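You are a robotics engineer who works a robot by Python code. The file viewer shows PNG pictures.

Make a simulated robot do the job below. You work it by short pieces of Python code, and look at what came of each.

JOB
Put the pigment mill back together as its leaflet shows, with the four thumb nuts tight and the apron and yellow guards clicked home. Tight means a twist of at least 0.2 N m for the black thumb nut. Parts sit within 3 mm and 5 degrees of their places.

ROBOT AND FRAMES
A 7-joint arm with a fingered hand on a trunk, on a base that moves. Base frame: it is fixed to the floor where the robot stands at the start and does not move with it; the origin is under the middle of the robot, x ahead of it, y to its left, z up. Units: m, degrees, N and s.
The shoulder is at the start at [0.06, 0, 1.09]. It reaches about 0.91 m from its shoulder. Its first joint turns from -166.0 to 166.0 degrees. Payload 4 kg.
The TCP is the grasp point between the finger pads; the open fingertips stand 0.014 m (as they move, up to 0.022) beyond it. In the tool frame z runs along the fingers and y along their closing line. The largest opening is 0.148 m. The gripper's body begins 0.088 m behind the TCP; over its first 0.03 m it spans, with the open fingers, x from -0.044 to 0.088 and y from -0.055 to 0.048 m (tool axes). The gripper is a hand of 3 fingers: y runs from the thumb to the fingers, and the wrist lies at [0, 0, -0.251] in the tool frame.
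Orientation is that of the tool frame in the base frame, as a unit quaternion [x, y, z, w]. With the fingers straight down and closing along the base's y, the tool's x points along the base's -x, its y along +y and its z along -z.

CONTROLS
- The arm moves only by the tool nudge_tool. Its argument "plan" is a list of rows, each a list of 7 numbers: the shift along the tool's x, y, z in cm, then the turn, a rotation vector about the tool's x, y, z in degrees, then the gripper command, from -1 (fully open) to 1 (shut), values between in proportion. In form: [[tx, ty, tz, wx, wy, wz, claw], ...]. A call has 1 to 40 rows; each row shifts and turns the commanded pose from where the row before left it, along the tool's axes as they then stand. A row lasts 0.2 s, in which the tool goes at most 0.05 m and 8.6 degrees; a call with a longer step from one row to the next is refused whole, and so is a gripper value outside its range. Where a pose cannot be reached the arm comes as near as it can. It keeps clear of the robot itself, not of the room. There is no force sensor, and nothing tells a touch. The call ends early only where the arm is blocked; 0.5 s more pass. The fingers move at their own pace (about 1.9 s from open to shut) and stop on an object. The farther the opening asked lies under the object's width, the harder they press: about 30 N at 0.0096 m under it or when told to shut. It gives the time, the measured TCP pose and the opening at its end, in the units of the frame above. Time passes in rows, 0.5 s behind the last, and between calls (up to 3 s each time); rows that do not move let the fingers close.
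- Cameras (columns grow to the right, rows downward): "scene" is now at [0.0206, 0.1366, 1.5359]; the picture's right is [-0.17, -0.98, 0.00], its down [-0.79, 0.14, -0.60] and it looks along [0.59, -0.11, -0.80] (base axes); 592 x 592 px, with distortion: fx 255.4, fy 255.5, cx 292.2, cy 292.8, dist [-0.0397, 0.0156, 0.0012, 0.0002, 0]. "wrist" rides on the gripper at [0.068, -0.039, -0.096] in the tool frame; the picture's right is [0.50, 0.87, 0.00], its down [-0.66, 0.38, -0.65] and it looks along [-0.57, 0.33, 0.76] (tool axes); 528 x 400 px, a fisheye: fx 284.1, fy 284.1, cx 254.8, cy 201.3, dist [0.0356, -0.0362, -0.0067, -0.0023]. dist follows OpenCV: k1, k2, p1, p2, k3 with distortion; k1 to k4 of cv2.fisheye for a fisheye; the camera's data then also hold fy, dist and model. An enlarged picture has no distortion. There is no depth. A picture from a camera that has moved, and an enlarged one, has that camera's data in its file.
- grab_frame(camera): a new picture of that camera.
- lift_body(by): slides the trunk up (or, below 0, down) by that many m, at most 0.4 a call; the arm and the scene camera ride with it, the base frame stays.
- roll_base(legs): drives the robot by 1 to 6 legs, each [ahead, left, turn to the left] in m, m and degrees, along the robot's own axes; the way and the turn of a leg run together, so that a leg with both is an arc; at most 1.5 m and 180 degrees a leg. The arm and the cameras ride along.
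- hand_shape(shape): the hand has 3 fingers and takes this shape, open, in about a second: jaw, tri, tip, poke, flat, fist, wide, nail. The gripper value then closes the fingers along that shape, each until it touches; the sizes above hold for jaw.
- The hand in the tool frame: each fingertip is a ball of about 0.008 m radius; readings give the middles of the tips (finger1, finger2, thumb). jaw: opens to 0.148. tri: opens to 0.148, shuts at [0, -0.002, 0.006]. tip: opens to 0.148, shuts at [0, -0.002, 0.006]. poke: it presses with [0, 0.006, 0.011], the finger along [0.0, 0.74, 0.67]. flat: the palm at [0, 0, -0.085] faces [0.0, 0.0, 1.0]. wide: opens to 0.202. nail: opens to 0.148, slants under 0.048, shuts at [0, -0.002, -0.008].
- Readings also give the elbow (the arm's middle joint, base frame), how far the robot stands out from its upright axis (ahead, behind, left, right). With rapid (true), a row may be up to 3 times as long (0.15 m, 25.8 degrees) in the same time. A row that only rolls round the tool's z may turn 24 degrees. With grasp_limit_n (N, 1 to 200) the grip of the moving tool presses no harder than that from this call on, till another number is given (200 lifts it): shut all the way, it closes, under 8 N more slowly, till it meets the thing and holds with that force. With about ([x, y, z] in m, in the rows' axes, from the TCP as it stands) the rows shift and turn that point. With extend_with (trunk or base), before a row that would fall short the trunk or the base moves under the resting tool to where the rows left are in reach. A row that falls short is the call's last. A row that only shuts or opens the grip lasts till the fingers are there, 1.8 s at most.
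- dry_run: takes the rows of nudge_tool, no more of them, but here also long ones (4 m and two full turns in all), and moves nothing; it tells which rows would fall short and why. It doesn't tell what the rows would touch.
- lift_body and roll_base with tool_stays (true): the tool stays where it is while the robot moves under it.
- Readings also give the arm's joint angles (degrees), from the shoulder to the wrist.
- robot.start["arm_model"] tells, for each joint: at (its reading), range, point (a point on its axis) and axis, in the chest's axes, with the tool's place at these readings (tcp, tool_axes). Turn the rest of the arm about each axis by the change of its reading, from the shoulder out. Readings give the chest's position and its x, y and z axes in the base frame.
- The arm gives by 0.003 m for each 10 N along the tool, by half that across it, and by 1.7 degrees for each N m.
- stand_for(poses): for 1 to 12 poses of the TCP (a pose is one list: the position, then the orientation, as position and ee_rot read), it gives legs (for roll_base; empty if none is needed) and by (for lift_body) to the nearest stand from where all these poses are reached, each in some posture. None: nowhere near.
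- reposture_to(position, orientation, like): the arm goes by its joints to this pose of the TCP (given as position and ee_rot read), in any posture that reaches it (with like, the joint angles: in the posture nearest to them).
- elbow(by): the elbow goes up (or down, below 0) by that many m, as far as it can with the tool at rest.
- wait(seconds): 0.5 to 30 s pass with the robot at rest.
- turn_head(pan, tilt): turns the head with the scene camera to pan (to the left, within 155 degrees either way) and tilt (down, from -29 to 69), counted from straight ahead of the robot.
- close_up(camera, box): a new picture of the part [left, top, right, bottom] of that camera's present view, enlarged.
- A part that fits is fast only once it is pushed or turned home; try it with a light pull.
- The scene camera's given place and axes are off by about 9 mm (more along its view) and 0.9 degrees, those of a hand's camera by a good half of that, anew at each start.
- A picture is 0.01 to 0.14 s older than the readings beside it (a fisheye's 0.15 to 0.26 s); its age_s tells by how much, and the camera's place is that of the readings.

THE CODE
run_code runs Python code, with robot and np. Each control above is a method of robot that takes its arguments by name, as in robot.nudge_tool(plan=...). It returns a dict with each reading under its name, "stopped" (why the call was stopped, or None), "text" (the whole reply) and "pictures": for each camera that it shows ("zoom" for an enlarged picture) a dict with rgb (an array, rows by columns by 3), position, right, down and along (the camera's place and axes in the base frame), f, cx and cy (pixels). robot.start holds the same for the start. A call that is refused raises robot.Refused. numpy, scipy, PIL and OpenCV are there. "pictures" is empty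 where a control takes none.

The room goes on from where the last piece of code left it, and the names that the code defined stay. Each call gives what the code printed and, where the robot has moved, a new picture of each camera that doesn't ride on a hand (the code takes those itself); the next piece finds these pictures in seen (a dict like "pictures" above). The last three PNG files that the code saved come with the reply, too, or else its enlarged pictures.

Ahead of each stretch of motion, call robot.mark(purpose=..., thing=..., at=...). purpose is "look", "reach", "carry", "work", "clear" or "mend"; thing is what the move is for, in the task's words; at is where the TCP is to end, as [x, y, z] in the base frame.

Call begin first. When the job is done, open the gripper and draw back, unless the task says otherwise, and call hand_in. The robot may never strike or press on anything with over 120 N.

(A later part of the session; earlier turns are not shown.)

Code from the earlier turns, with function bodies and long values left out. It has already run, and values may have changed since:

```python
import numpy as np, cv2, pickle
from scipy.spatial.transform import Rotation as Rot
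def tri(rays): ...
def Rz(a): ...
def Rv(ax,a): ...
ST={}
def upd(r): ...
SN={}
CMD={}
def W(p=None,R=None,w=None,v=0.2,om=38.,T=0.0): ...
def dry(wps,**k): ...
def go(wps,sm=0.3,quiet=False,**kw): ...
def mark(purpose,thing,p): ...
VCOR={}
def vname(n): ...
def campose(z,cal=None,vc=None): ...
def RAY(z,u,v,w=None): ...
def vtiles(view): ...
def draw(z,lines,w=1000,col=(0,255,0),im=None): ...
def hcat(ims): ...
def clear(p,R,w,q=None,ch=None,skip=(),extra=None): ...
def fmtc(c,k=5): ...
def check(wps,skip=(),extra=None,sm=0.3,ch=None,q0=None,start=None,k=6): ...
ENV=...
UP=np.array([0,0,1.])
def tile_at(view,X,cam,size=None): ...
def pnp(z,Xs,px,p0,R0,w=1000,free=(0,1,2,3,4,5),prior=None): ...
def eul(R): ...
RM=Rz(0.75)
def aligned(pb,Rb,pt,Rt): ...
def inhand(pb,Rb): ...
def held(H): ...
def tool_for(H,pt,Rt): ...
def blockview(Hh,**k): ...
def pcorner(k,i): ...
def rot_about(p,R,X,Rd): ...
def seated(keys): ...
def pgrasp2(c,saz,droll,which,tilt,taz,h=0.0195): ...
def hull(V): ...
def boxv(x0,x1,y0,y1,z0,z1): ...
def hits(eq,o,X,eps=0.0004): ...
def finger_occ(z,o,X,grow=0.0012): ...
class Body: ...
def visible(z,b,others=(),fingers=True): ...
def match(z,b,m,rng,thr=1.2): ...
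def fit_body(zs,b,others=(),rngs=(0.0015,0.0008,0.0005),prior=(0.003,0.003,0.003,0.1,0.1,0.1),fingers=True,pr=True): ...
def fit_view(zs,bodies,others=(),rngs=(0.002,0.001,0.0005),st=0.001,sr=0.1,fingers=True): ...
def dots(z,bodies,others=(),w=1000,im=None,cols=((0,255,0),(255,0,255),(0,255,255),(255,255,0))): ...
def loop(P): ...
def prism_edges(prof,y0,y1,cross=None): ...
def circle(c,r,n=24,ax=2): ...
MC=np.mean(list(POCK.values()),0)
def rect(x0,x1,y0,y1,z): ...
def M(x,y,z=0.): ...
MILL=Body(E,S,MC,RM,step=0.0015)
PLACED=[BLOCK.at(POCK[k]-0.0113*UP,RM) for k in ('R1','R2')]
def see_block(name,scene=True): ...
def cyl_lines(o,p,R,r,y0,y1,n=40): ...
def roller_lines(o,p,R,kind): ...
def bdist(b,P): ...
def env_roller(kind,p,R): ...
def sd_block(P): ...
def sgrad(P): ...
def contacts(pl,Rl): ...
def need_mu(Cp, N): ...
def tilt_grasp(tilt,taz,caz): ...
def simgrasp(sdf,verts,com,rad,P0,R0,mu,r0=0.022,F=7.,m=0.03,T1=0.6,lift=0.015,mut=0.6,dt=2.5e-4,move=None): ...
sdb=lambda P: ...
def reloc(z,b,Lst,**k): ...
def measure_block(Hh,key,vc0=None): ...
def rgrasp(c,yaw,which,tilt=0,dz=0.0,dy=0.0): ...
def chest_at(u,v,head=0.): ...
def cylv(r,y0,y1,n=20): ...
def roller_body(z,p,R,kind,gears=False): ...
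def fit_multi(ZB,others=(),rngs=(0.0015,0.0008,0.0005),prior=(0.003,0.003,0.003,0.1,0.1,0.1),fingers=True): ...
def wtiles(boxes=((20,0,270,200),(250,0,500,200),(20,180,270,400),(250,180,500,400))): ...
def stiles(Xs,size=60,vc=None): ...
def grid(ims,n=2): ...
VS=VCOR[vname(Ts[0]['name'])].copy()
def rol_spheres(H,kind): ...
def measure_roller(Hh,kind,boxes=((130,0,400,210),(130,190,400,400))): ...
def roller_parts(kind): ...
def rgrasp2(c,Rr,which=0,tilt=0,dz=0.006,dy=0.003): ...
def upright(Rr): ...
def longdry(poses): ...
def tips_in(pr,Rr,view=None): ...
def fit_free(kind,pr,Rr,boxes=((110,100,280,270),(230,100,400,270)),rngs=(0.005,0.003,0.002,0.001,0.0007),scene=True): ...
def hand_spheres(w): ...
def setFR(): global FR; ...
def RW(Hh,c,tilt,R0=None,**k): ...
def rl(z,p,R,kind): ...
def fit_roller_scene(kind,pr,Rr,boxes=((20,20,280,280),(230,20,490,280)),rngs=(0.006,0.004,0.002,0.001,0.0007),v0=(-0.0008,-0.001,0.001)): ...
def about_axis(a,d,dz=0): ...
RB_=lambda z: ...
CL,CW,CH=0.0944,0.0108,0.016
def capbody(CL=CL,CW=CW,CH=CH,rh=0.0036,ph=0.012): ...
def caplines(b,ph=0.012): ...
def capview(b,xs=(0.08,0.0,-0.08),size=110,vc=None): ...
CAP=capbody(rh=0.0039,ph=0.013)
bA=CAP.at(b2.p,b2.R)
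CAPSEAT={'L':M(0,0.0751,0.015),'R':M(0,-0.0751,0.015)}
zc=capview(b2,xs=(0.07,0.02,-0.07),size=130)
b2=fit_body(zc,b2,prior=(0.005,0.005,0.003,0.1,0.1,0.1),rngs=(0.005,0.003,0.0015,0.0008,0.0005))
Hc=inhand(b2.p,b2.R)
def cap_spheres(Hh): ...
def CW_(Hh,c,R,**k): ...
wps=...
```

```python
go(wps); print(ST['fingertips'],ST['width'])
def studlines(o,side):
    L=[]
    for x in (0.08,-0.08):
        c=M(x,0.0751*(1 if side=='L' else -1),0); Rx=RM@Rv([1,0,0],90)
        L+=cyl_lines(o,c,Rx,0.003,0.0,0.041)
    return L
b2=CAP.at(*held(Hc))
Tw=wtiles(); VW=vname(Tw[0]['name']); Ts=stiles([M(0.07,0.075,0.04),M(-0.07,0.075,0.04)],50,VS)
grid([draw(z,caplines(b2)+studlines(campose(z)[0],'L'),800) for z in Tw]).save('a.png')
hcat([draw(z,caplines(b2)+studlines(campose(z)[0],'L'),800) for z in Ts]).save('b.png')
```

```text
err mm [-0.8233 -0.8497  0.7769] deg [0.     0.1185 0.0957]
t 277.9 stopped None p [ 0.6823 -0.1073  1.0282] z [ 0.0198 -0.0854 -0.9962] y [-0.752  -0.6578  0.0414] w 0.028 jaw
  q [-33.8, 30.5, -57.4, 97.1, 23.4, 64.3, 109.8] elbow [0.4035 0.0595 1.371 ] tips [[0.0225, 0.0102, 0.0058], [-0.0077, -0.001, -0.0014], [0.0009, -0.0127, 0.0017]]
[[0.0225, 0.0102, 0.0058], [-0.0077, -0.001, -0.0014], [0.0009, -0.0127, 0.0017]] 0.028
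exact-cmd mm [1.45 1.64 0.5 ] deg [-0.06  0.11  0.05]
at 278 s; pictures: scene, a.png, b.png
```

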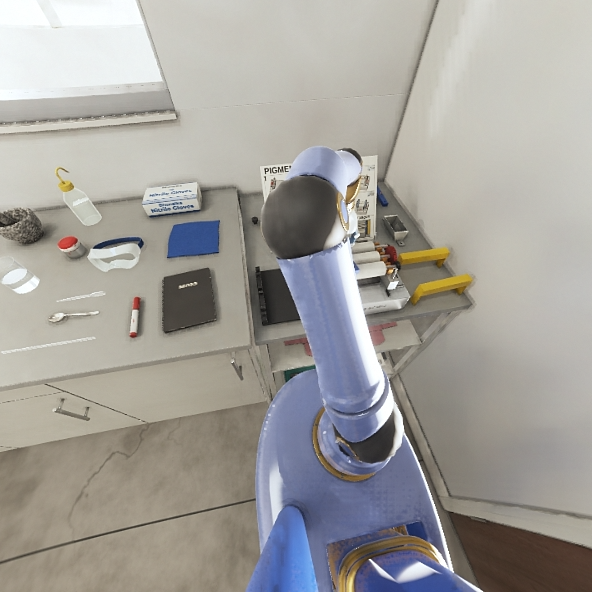

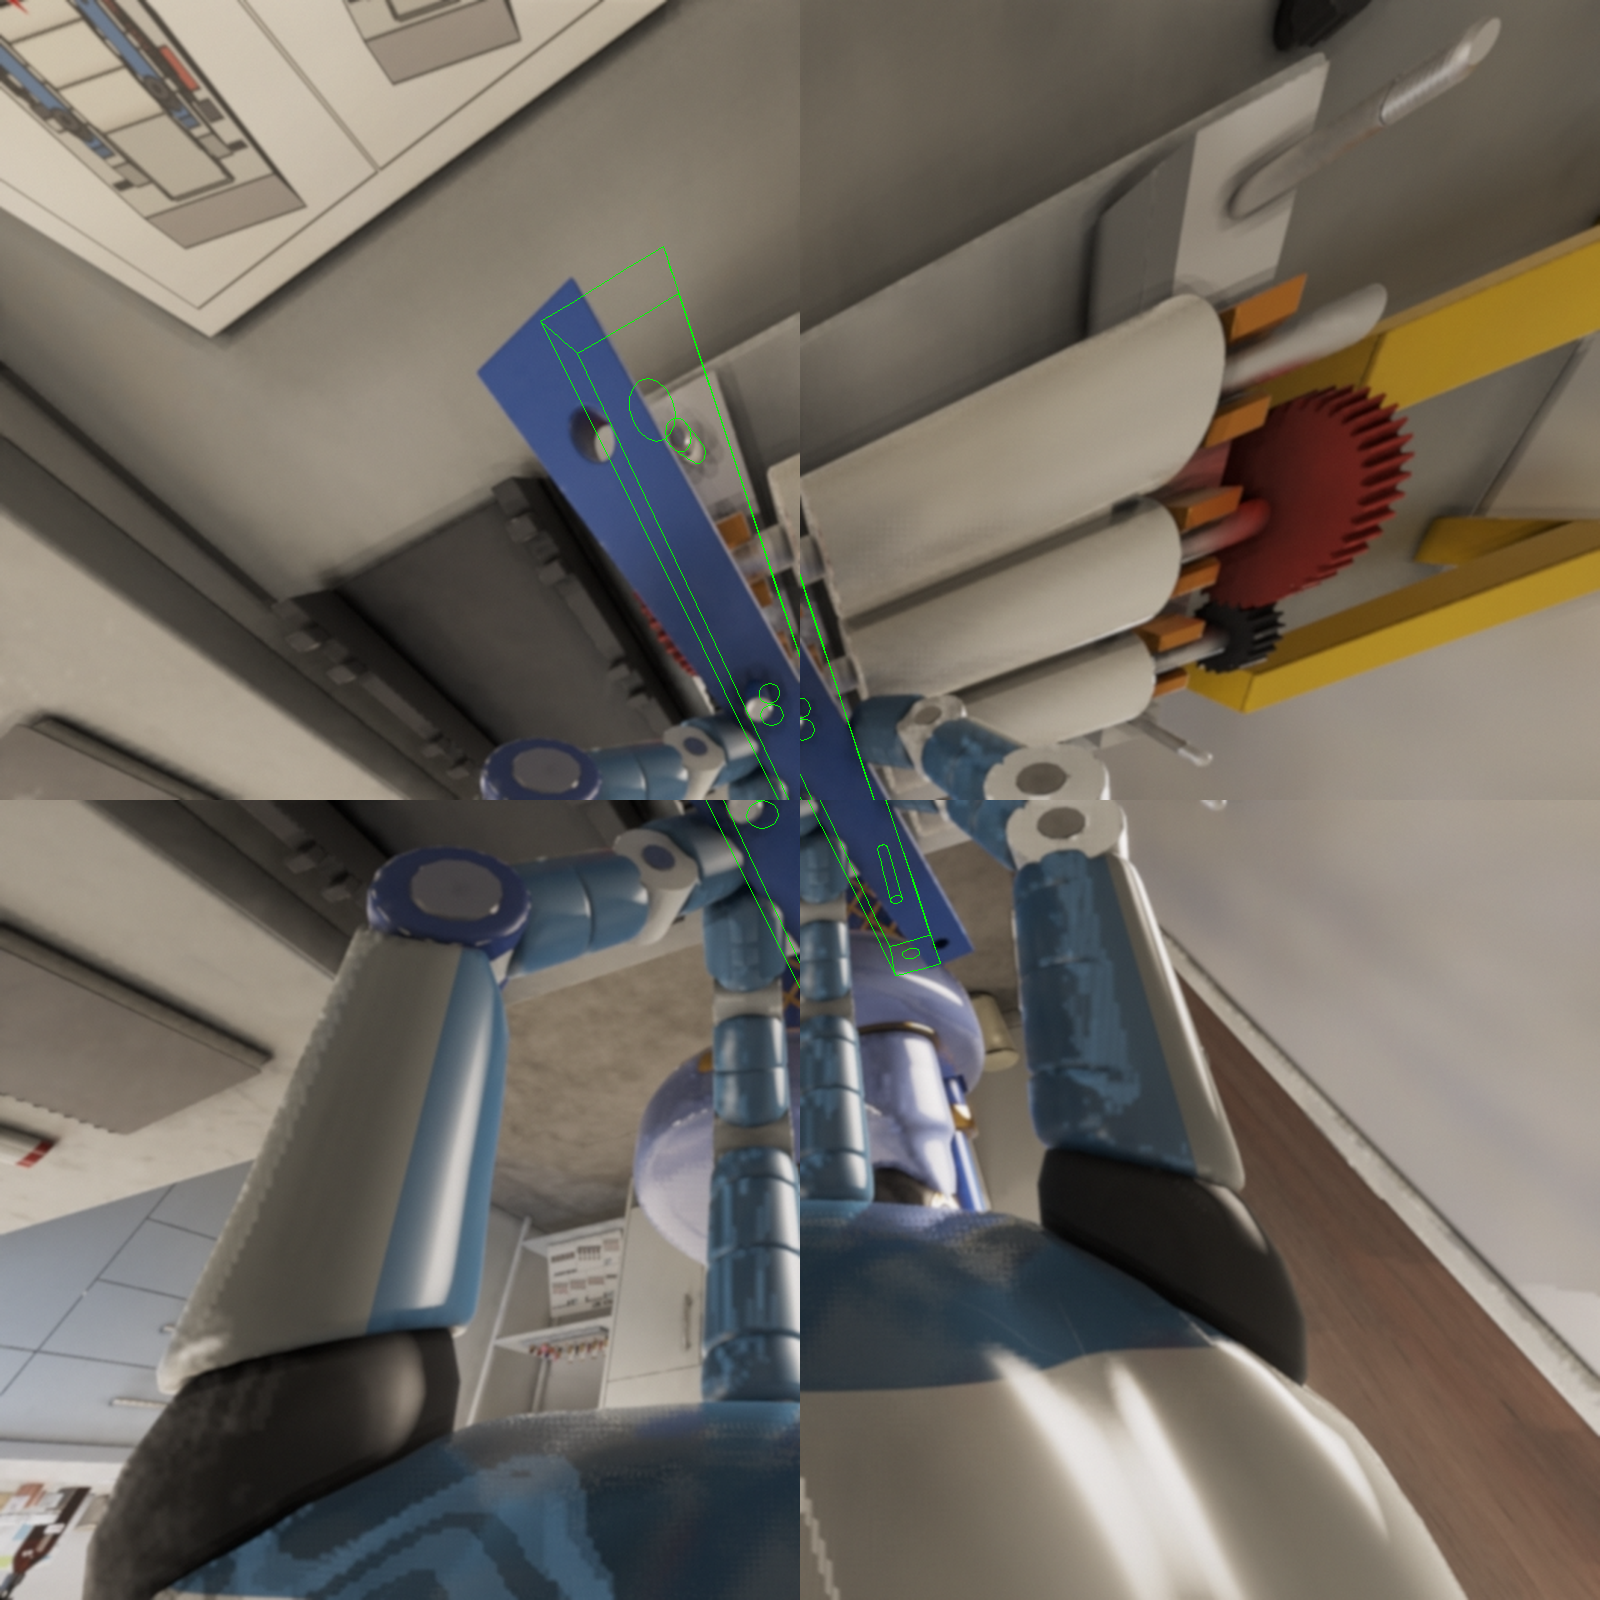

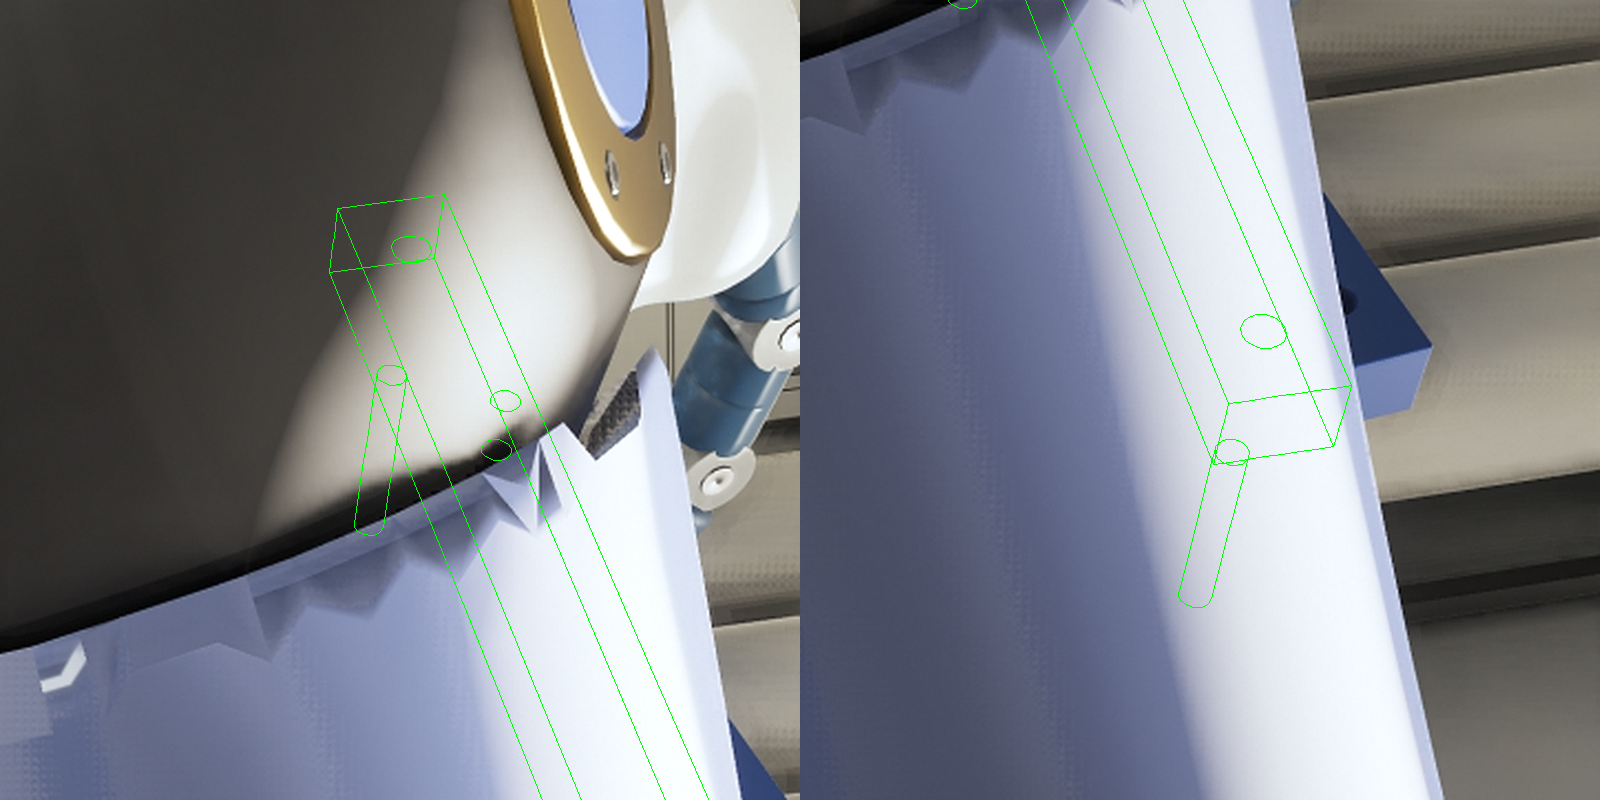

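```python
VCOR[VW]=np.zeros(6)+VCOR[VW]
p_,R_=pnp([Tw[0]]*4+[Tw[3]]*2,[(CL,CW,CH),(CL,-CW,CH),(0.08,0,CH),(0.0226,0,CH+0.0125),(-CL,-CW,CH),(-0.08,0,CH)],[(479,373),(572,278),(593,436),(761,708),(173,150),(141,144)],b2.p,b2.R,w=800)
b2=CAP.at(p_,R_)
def studbody(z,keys):
    o=RM.T@(campose(z)[0]-MC); E=[]
    for x,y in keys:
        E+=cyl_lines(o,np.array([x,y,0]),Rv([1,0,0],90),0.003,0.001,0.0405,n=24)[:2]
    return Body(E,[boxv(x-0.002,x+0.002,y-0.002,y+0.002,0,0.04) for x,y in keys],MC,RM,step=0.001)
STUDS=[(0.08,0.0751),(-0.08,0.0751),(0.08,-0.0751),(-0.08,-0.0751)]
fit_view(Tw,[MILL]+PLACED+RB_(Tw[0]),[b2],rngs=(0.002,0.001,0.0005),st=0.002)
zc=[tile_at(VW,b2.p+b2.R@np.array([x,0,CH]),'wrist',s_) for x,s_ in ((0.08,110),(0.02,100),(-0.07,88))]
b2=fit_body(zc,b2,prior=(0.005,0.005,0.003,0.1,0.1,0.1),rngs=(0.003,0.0015,0.0008,0.0005))
def caprep(b,side):
    print('holes rear/front mm',[(1000*RM.T@(b.p+b.R@np.array([x,0,0])-CAPSEAT[side])-[1000*x,0,0]).round(1) for x in(0.08,-0.08)],'deg',eul(RM.T@b.R))
caprep(b2,'L')
hcat([draw(z,caplines(b2)+studlines(campose(z)[0],'L'),660) for z in zc]).save('a.png')
hcat([dots(z,[MILL]+PLACED+RB_(z),[b2]) for z in Tw[:2]]).save('b.png')
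hcat([draw(z,caplines(b2),800) for z in Ts]).save('c.png')
print(((CMD['p']+np.array(ST['fingertips'])@CMD['R'].T-b2.p)@b2.R*1000).round(1))
```

```text
pnp res mm [0.35 0.39 0.18 0.07 0.21 0.21]
view w95 n 1447 shift mm [ 0.09 -0.09  0.26] deg [ 0.04  0.02 -0.06] cost 0.51
fit: n [29, 17, 65] moved mm [0.12 0.04 0.58] deg [ 0.6  -0.11 -0.08] sd [0.06 0.05 0.15] [0.21 0.13 0.03] cost 0.25
holes rear/front mm [array([ 1. , 13.2, 40.7]), array([  3. , -12.1,  43.6])] deg [5.19 1.05 9.12]
[[ -1.5 -15.8  11.3]
 [ -7.8  16.6  12.6]
 [  6.8  14.8  10.2]]
at 278 s; pictures: a.png, b.png, c.png
```

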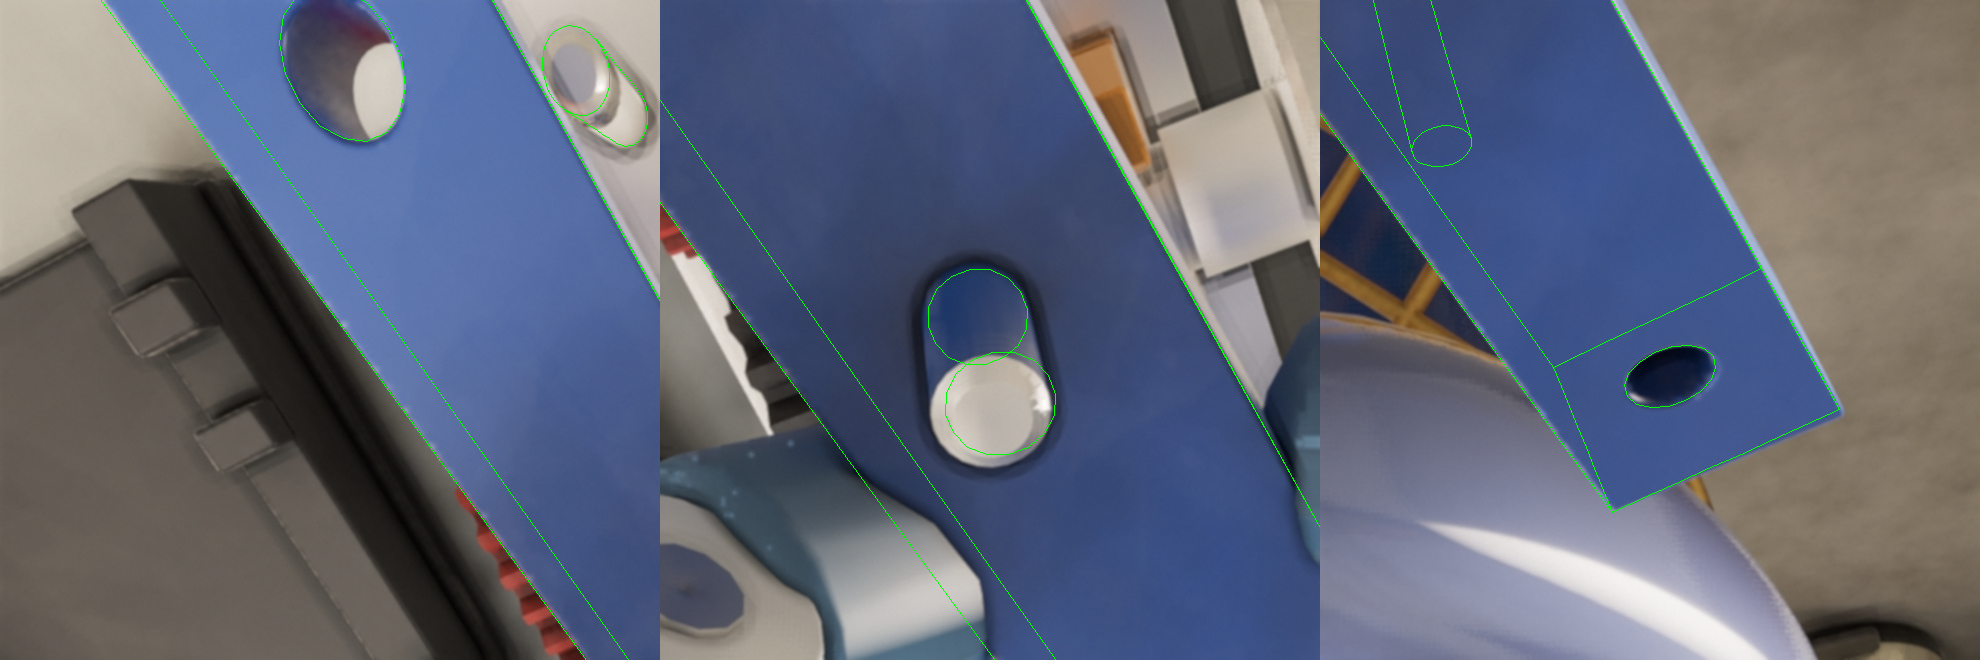

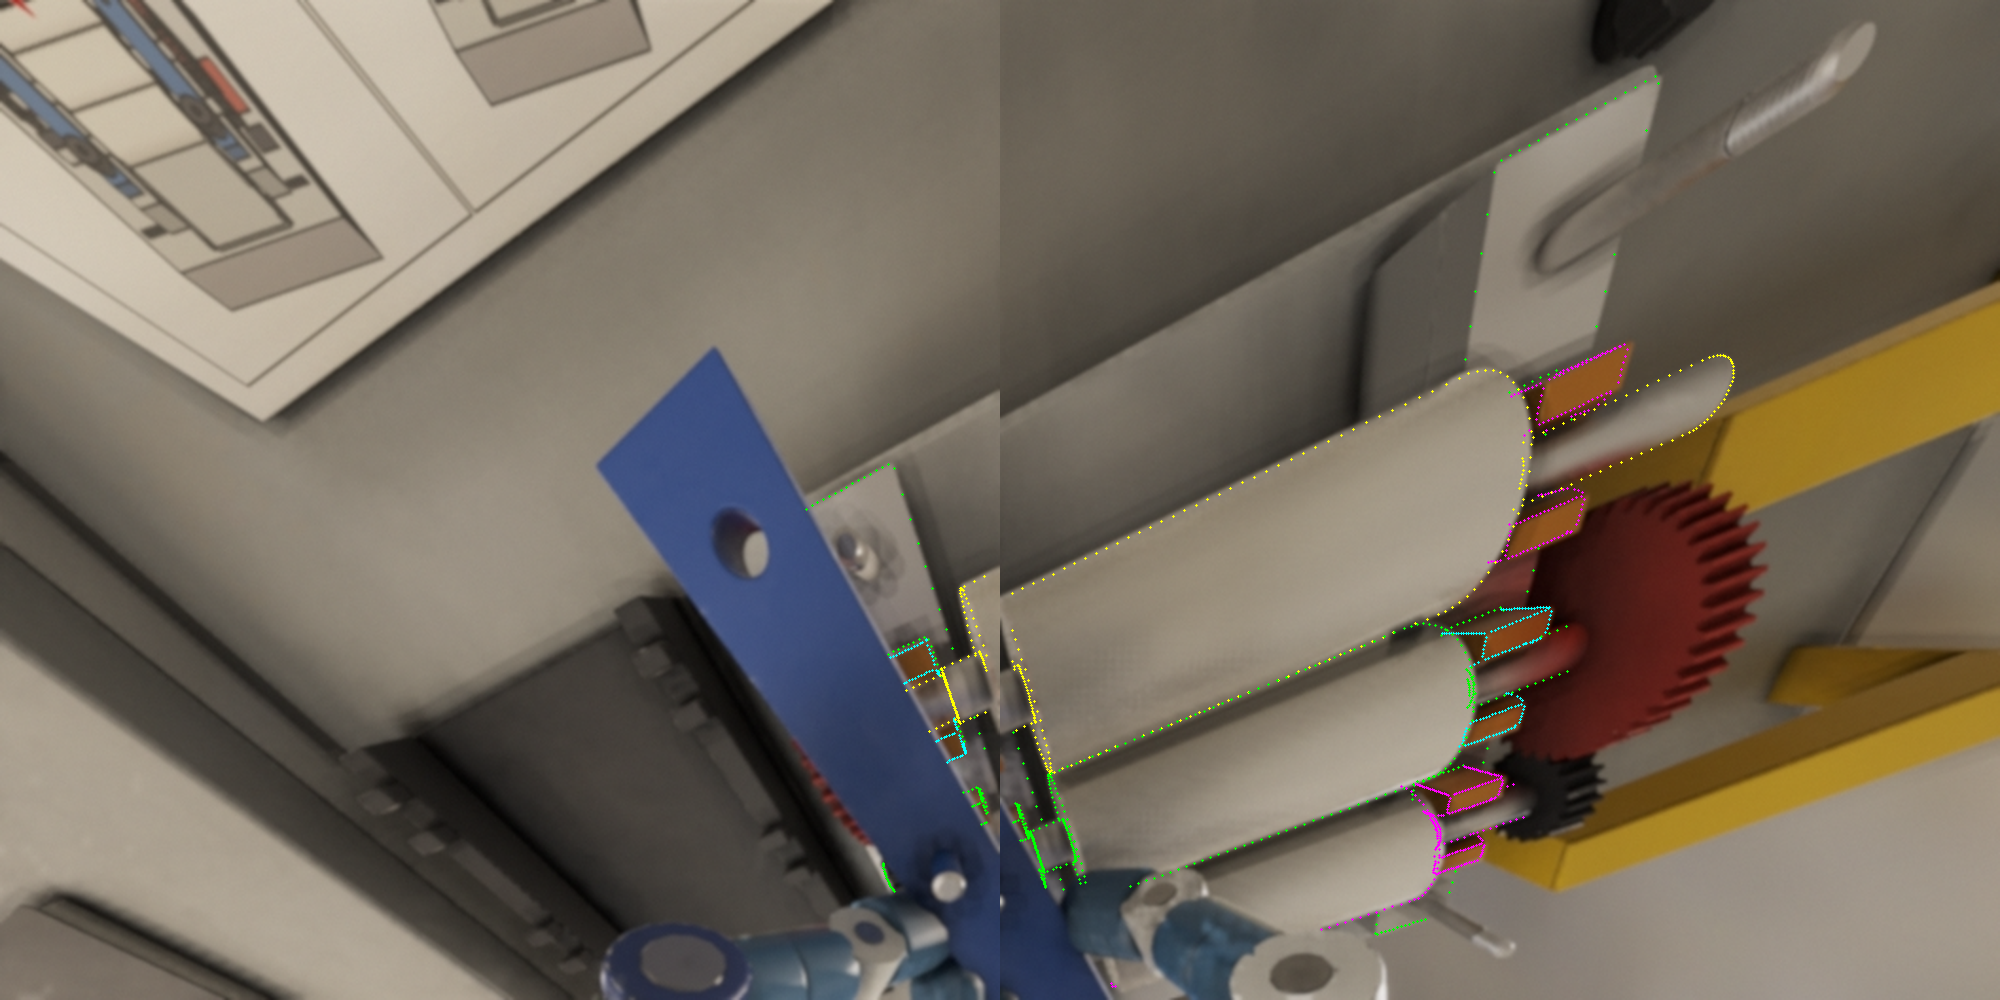

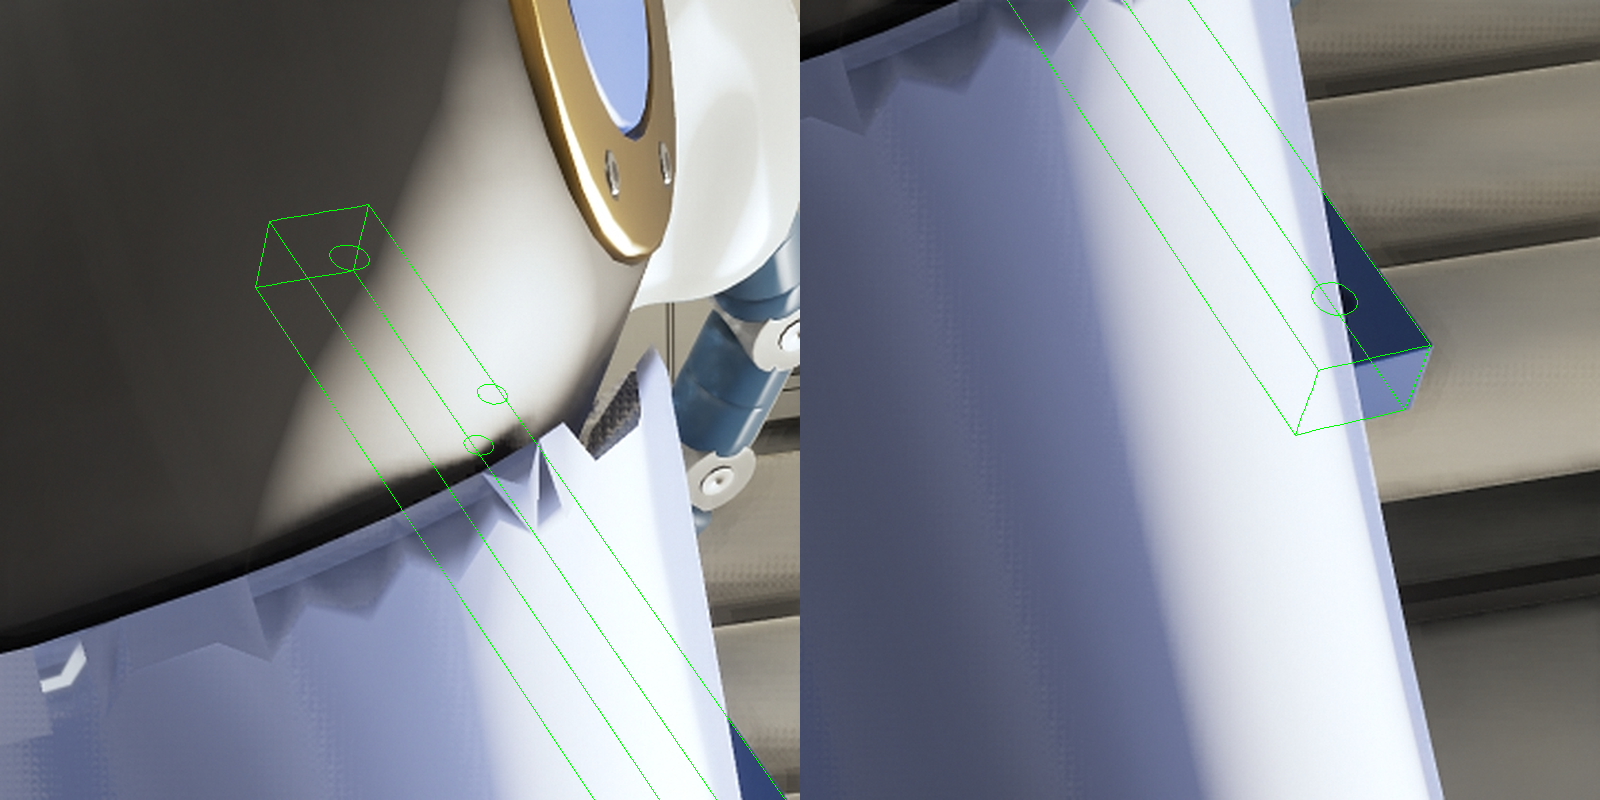

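```python
zz=SN['w91_1'] if 'w91_1' in SN else None
print([ (n,[z['name'] for z in vtiles(n)]) for n in ('w91','w92')])
z=vtiles('w91')[2]; o,d=RAY(z,807-660,191,660); base=bA.p+bA.R@np.array([0.0226,0,CH]); X,_=tri([(o,d),(base,UP)]); print(X-base,_)
PH=X[2]-base[2]
def capbody2():
    V=boxv(-CL,CL,-CW,CW,0,CH); E=rect(-CL,CL,-CW,CW,0)+rect(-CL,CL,-CW,CW,CH)+[((x,y,0),(x,y,CH)) for x in(-CL,CL) for y in(-CW,CW)]
    E+=[circle([x,0,CH],0.0039,24) for x in(-0.08,0.08)]+[circle([0.0226,0,CH+PH],0.003,36)]
    return Body(E,[V,boxv(0.0226-0.002,0.0226+0.002,-0.002,0.002,CH,CH+PH-0.001)],step=0.002)
CAP=capbody2()
def caplines(b): return b.lines()+[b.p+circle([0.0226,0,CH],0.003,16)@b.R.T]
b2=fit_body(zc,CAP.at(b2.p,b2.R@Rv([1,0,0],-1.5)),prior=(0.005,0.005,0.003,0.1,0.1,0.1),rngs=(0.001,0.0006,0.0004)); caprep(b2,'L')
hcat([draw(z,caplines(b2),660) for z in zc]).save('a.png')
```

```text
[('w91', ['w91', 'w91_1', 'w91_2', 'w91_3']), ('w92', ['w92', 'w92_1', 'w92_2', 'w92_3'])]
[ 0.0002 -0.0001  0.0138] [0.0002170344601702467, 0.0002170344601703253]
fit: n [38, 51, 74] moved mm [ 0.04 -0.01 -0.64] deg [0.42 0.65 0.16] sd [0.05 0.05 0.07] [0.15 0.05 0.02] cost 0.18
holes rear/front mm [array([ 0.9, 13.4, 39.3]), array([  3.1, -12.4,  43.8])] deg [4.22 1.62 9.29]
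at 278 s; pictures: a.png
```

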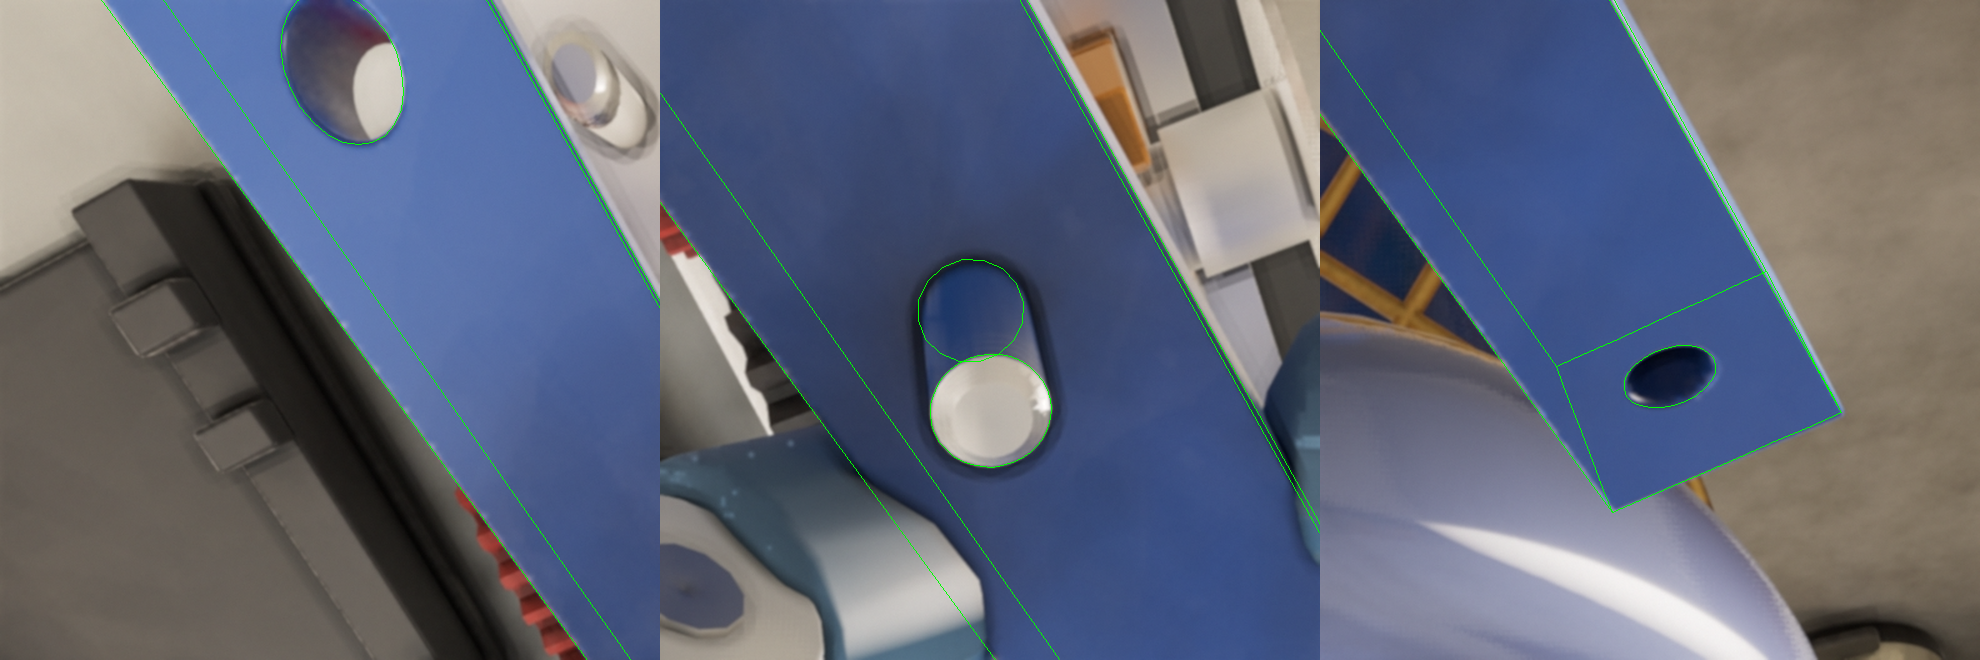

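```python
Rfix=RM@Rot.from_euler('xyz',[3.7,1.3,9.2],degrees=True).as_matrix()
p,R=aligned(b2.p,Rfix,CAPSEAT['L']+0.0315*UP,RM)
go([W(p+0.006*UP,R,v=0.03,om=14),W(p,v=0.02),W(T=0.5)],quiet=True); print(ST['fingertips'],ST['width'])
def measure_cap(b,side,v0=(0,0,0),scene=True):
    Tw=wtiles(); VW=vname(Tw[0]['name']); VCOR[VW]=VCOR[VW]*0.5+np.r_[v0,0,0,0]
    others=[CAP.at(CAPSEAT[k],RM) for k in CAPSON]
    fit_view(Tw,[MILL]+PLACED+RB_(Tw[0])+others,[b],rngs=(0.002,0.001,0.0005),st=0.002)
    zc=[tile_at(VW,b.p+b.R@np.array([x,0,CH]),'wrist',s_) for x,s_ in ((0.08,110),(0.02,100),(-0.07,88))]
    b=fit_body(zc,b,prior=(0.005,0.005,0.003,0.1,0.1,0.1),rngs=(0.003,0.0015,0.0008,0.0005)); caprep(b,side)
    ims=[draw(z,caplines(b)+studlines(campose(z)[0],side),660) for z in zc]
    if scene:
        y=0.075 if side=='L' else -0.075; Ts=stiles([M(0.07,y,0.04),M(-0.07,y,0.04)],50,VS)
        ims+=[draw(z,caplines(b)+studlines(campose(z)[0],side),660) for z in Ts]
    ims+=[dots(Tw[1],[MILL]+PLACED+RB_(Tw[1]),[b],w=660)]
    grid(ims,3).save('a.png')
    print(((CMD['p']+np.array(ST['fingertips'])@CMD['R'].T-b.p)@b.R*1000).round(1).tolist())
    return b,zc
CAPSON=[]
b2,zc=measure_cap(CAP.at(CAPSEAT['L']+0.0315*UP,RM),'L')
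```

```text
err mm [ 0.1881  0.572  -0.1439] deg [-0.0138 -0.0959  0.2066]
[[0.0225, 0.0102, 0.0058], [-0.0077, -0.001, -0.0014], [0.0009, -0.0127, 0.0017]] 0.028
exact-cmd mm [ 0.57  2.04 -0.54] deg [-0.14 -0.12  0.21]
view w96 n 870 shift mm [-1.03 -0.65  0.04] deg [ 0.01  0.02 -0.13] cost 0.53
fit: n [39, 52, 74] moved mm [-0.57  0.41 -0.35] deg [ 0.49 -0.04  0.54] sd [0.04 0.04 0.07] [0.14 0.05 0.02] cost 0.25
holes rear/front mm [array([-0.6,  1.2, 31.2]), array([-0.6, -0.3, 31.1])] deg [ 0.49 -0.05  0.54]
[[-1.2, -16.3, 12.0], [-7.1, 16.1, 13.9], [7.4, 14.2, 11.4]]
at 280 s; pictures: scene, a.png
```

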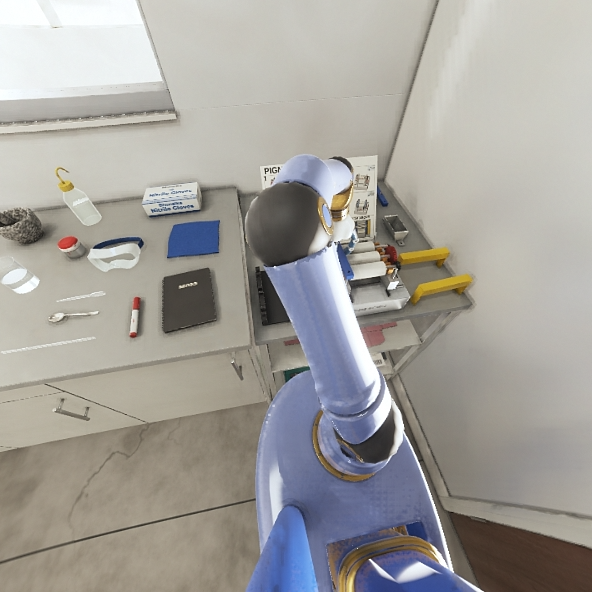

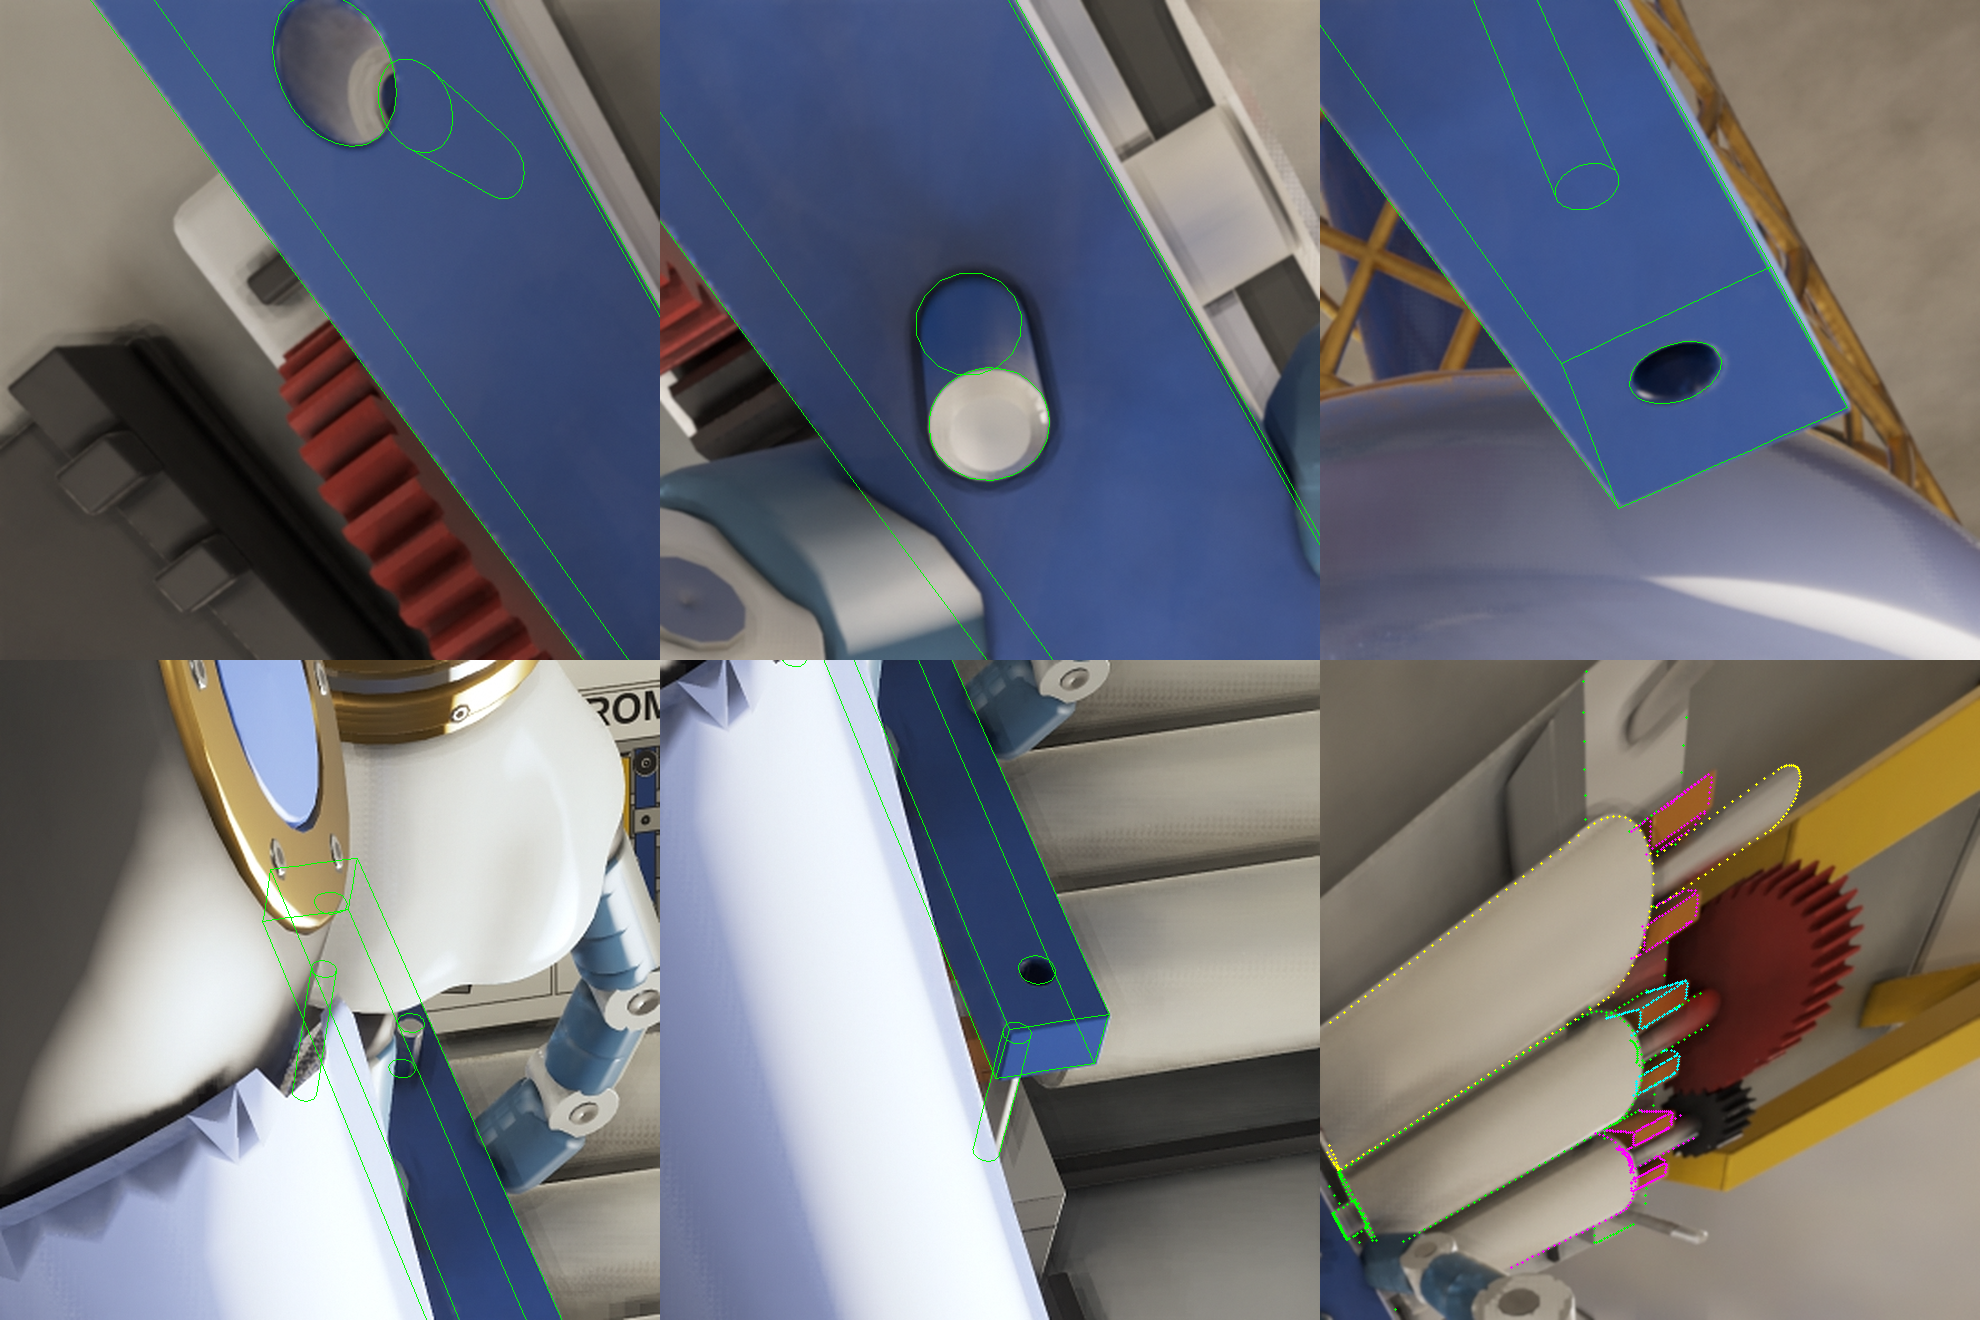

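```python
pC,RCp=aligned(b2.p,b2.R,CAPSEAT['L'],RM); setFR(); print(FR)
for h in (0.018,0.015,0.012):
    print(h,fmtc(clear(pC+h*UP,RCp,(0.024,0.010,0.0135)),4),'| open',fmtc(clear(pC+h*UP,RCp,0.040),4))
```

```text
(np.float64(0.024704048251248216), np.float64(0.0077646635471216655), np.float64(0.01273184982632139))
0.018 rol_mid0 7(f1), rol_mid2 9(th), rol_rear2 10(th), blkL2 17(f2) | open rol_rear2 0(th), rol_mid0 7(f1), rol_mid2 12(th), blkL3 19(f2)
0.015 rol_mid0 4(f1), rol_mid2 7(th), rol_rear2 8(th), blkL2 14(f2) | open rol_rear2 -2(th), rol_mid0 4(f1), rol_mid2 10(th), blkL3 16(f2)
0.012 rol_mid0 1(f1), rol_mid2 4(th), rol_rear2 5(th), blkL2 11(f2) | open rol_rear2 -4(th), rol_mid0 1(f1), rol_mid2 7(th), blkL3 14(f2)
at 280 s; pictures: none, as the robot has not moved
```

```python
go([W(pC+0.0295*UP,RCp,v=0.01,om=3),W(pC+0.016*UP,v=0.014),W(T=0.4)],quiet=True); print(ST['fingertips'],ST['width'])
b2,zc=measure_cap(CAP.at(CAPSEAT['L']+0.016*UP,RM),'L')
```

```text
err mm [ 0.5421  0.3126 -0.0212] deg [-0.1066 -0.0507  0.0027]
[[0.0225, 0.0102, 0.0058], [-0.0077, -0.001, -0.0014], [0.0009, -0.0127, 0.0017]] 0.0274
exact-cmd mm [ 0.5   0.91 -0.16] deg [-0.2  -0.02 -0.07]
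view w97 n 912 shift mm [-0.28 -0.46  0.28] deg [ 0.06  0.08 -0.02] cost 0.57
fit: n [38, 52, 74] moved mm [ 0.38 -0.48  0.07] deg [-0.29  0.34 -0.04] sd [0.03 0.05 0.06] [0.15 0.04 0.02] cost 0.25
holes rear/front mm [array([ 0.4, -0.5, 15.6]), array([ 0.4, -0.4, 16.6])] deg [-0.29  0.34 -0.04]
[[-1.7, -15.9, 11.8], [-7.6, 16.5, 13.8], [6.9, 14.7, 11.5]]
at 282 s; pictures: scene, a.png
```

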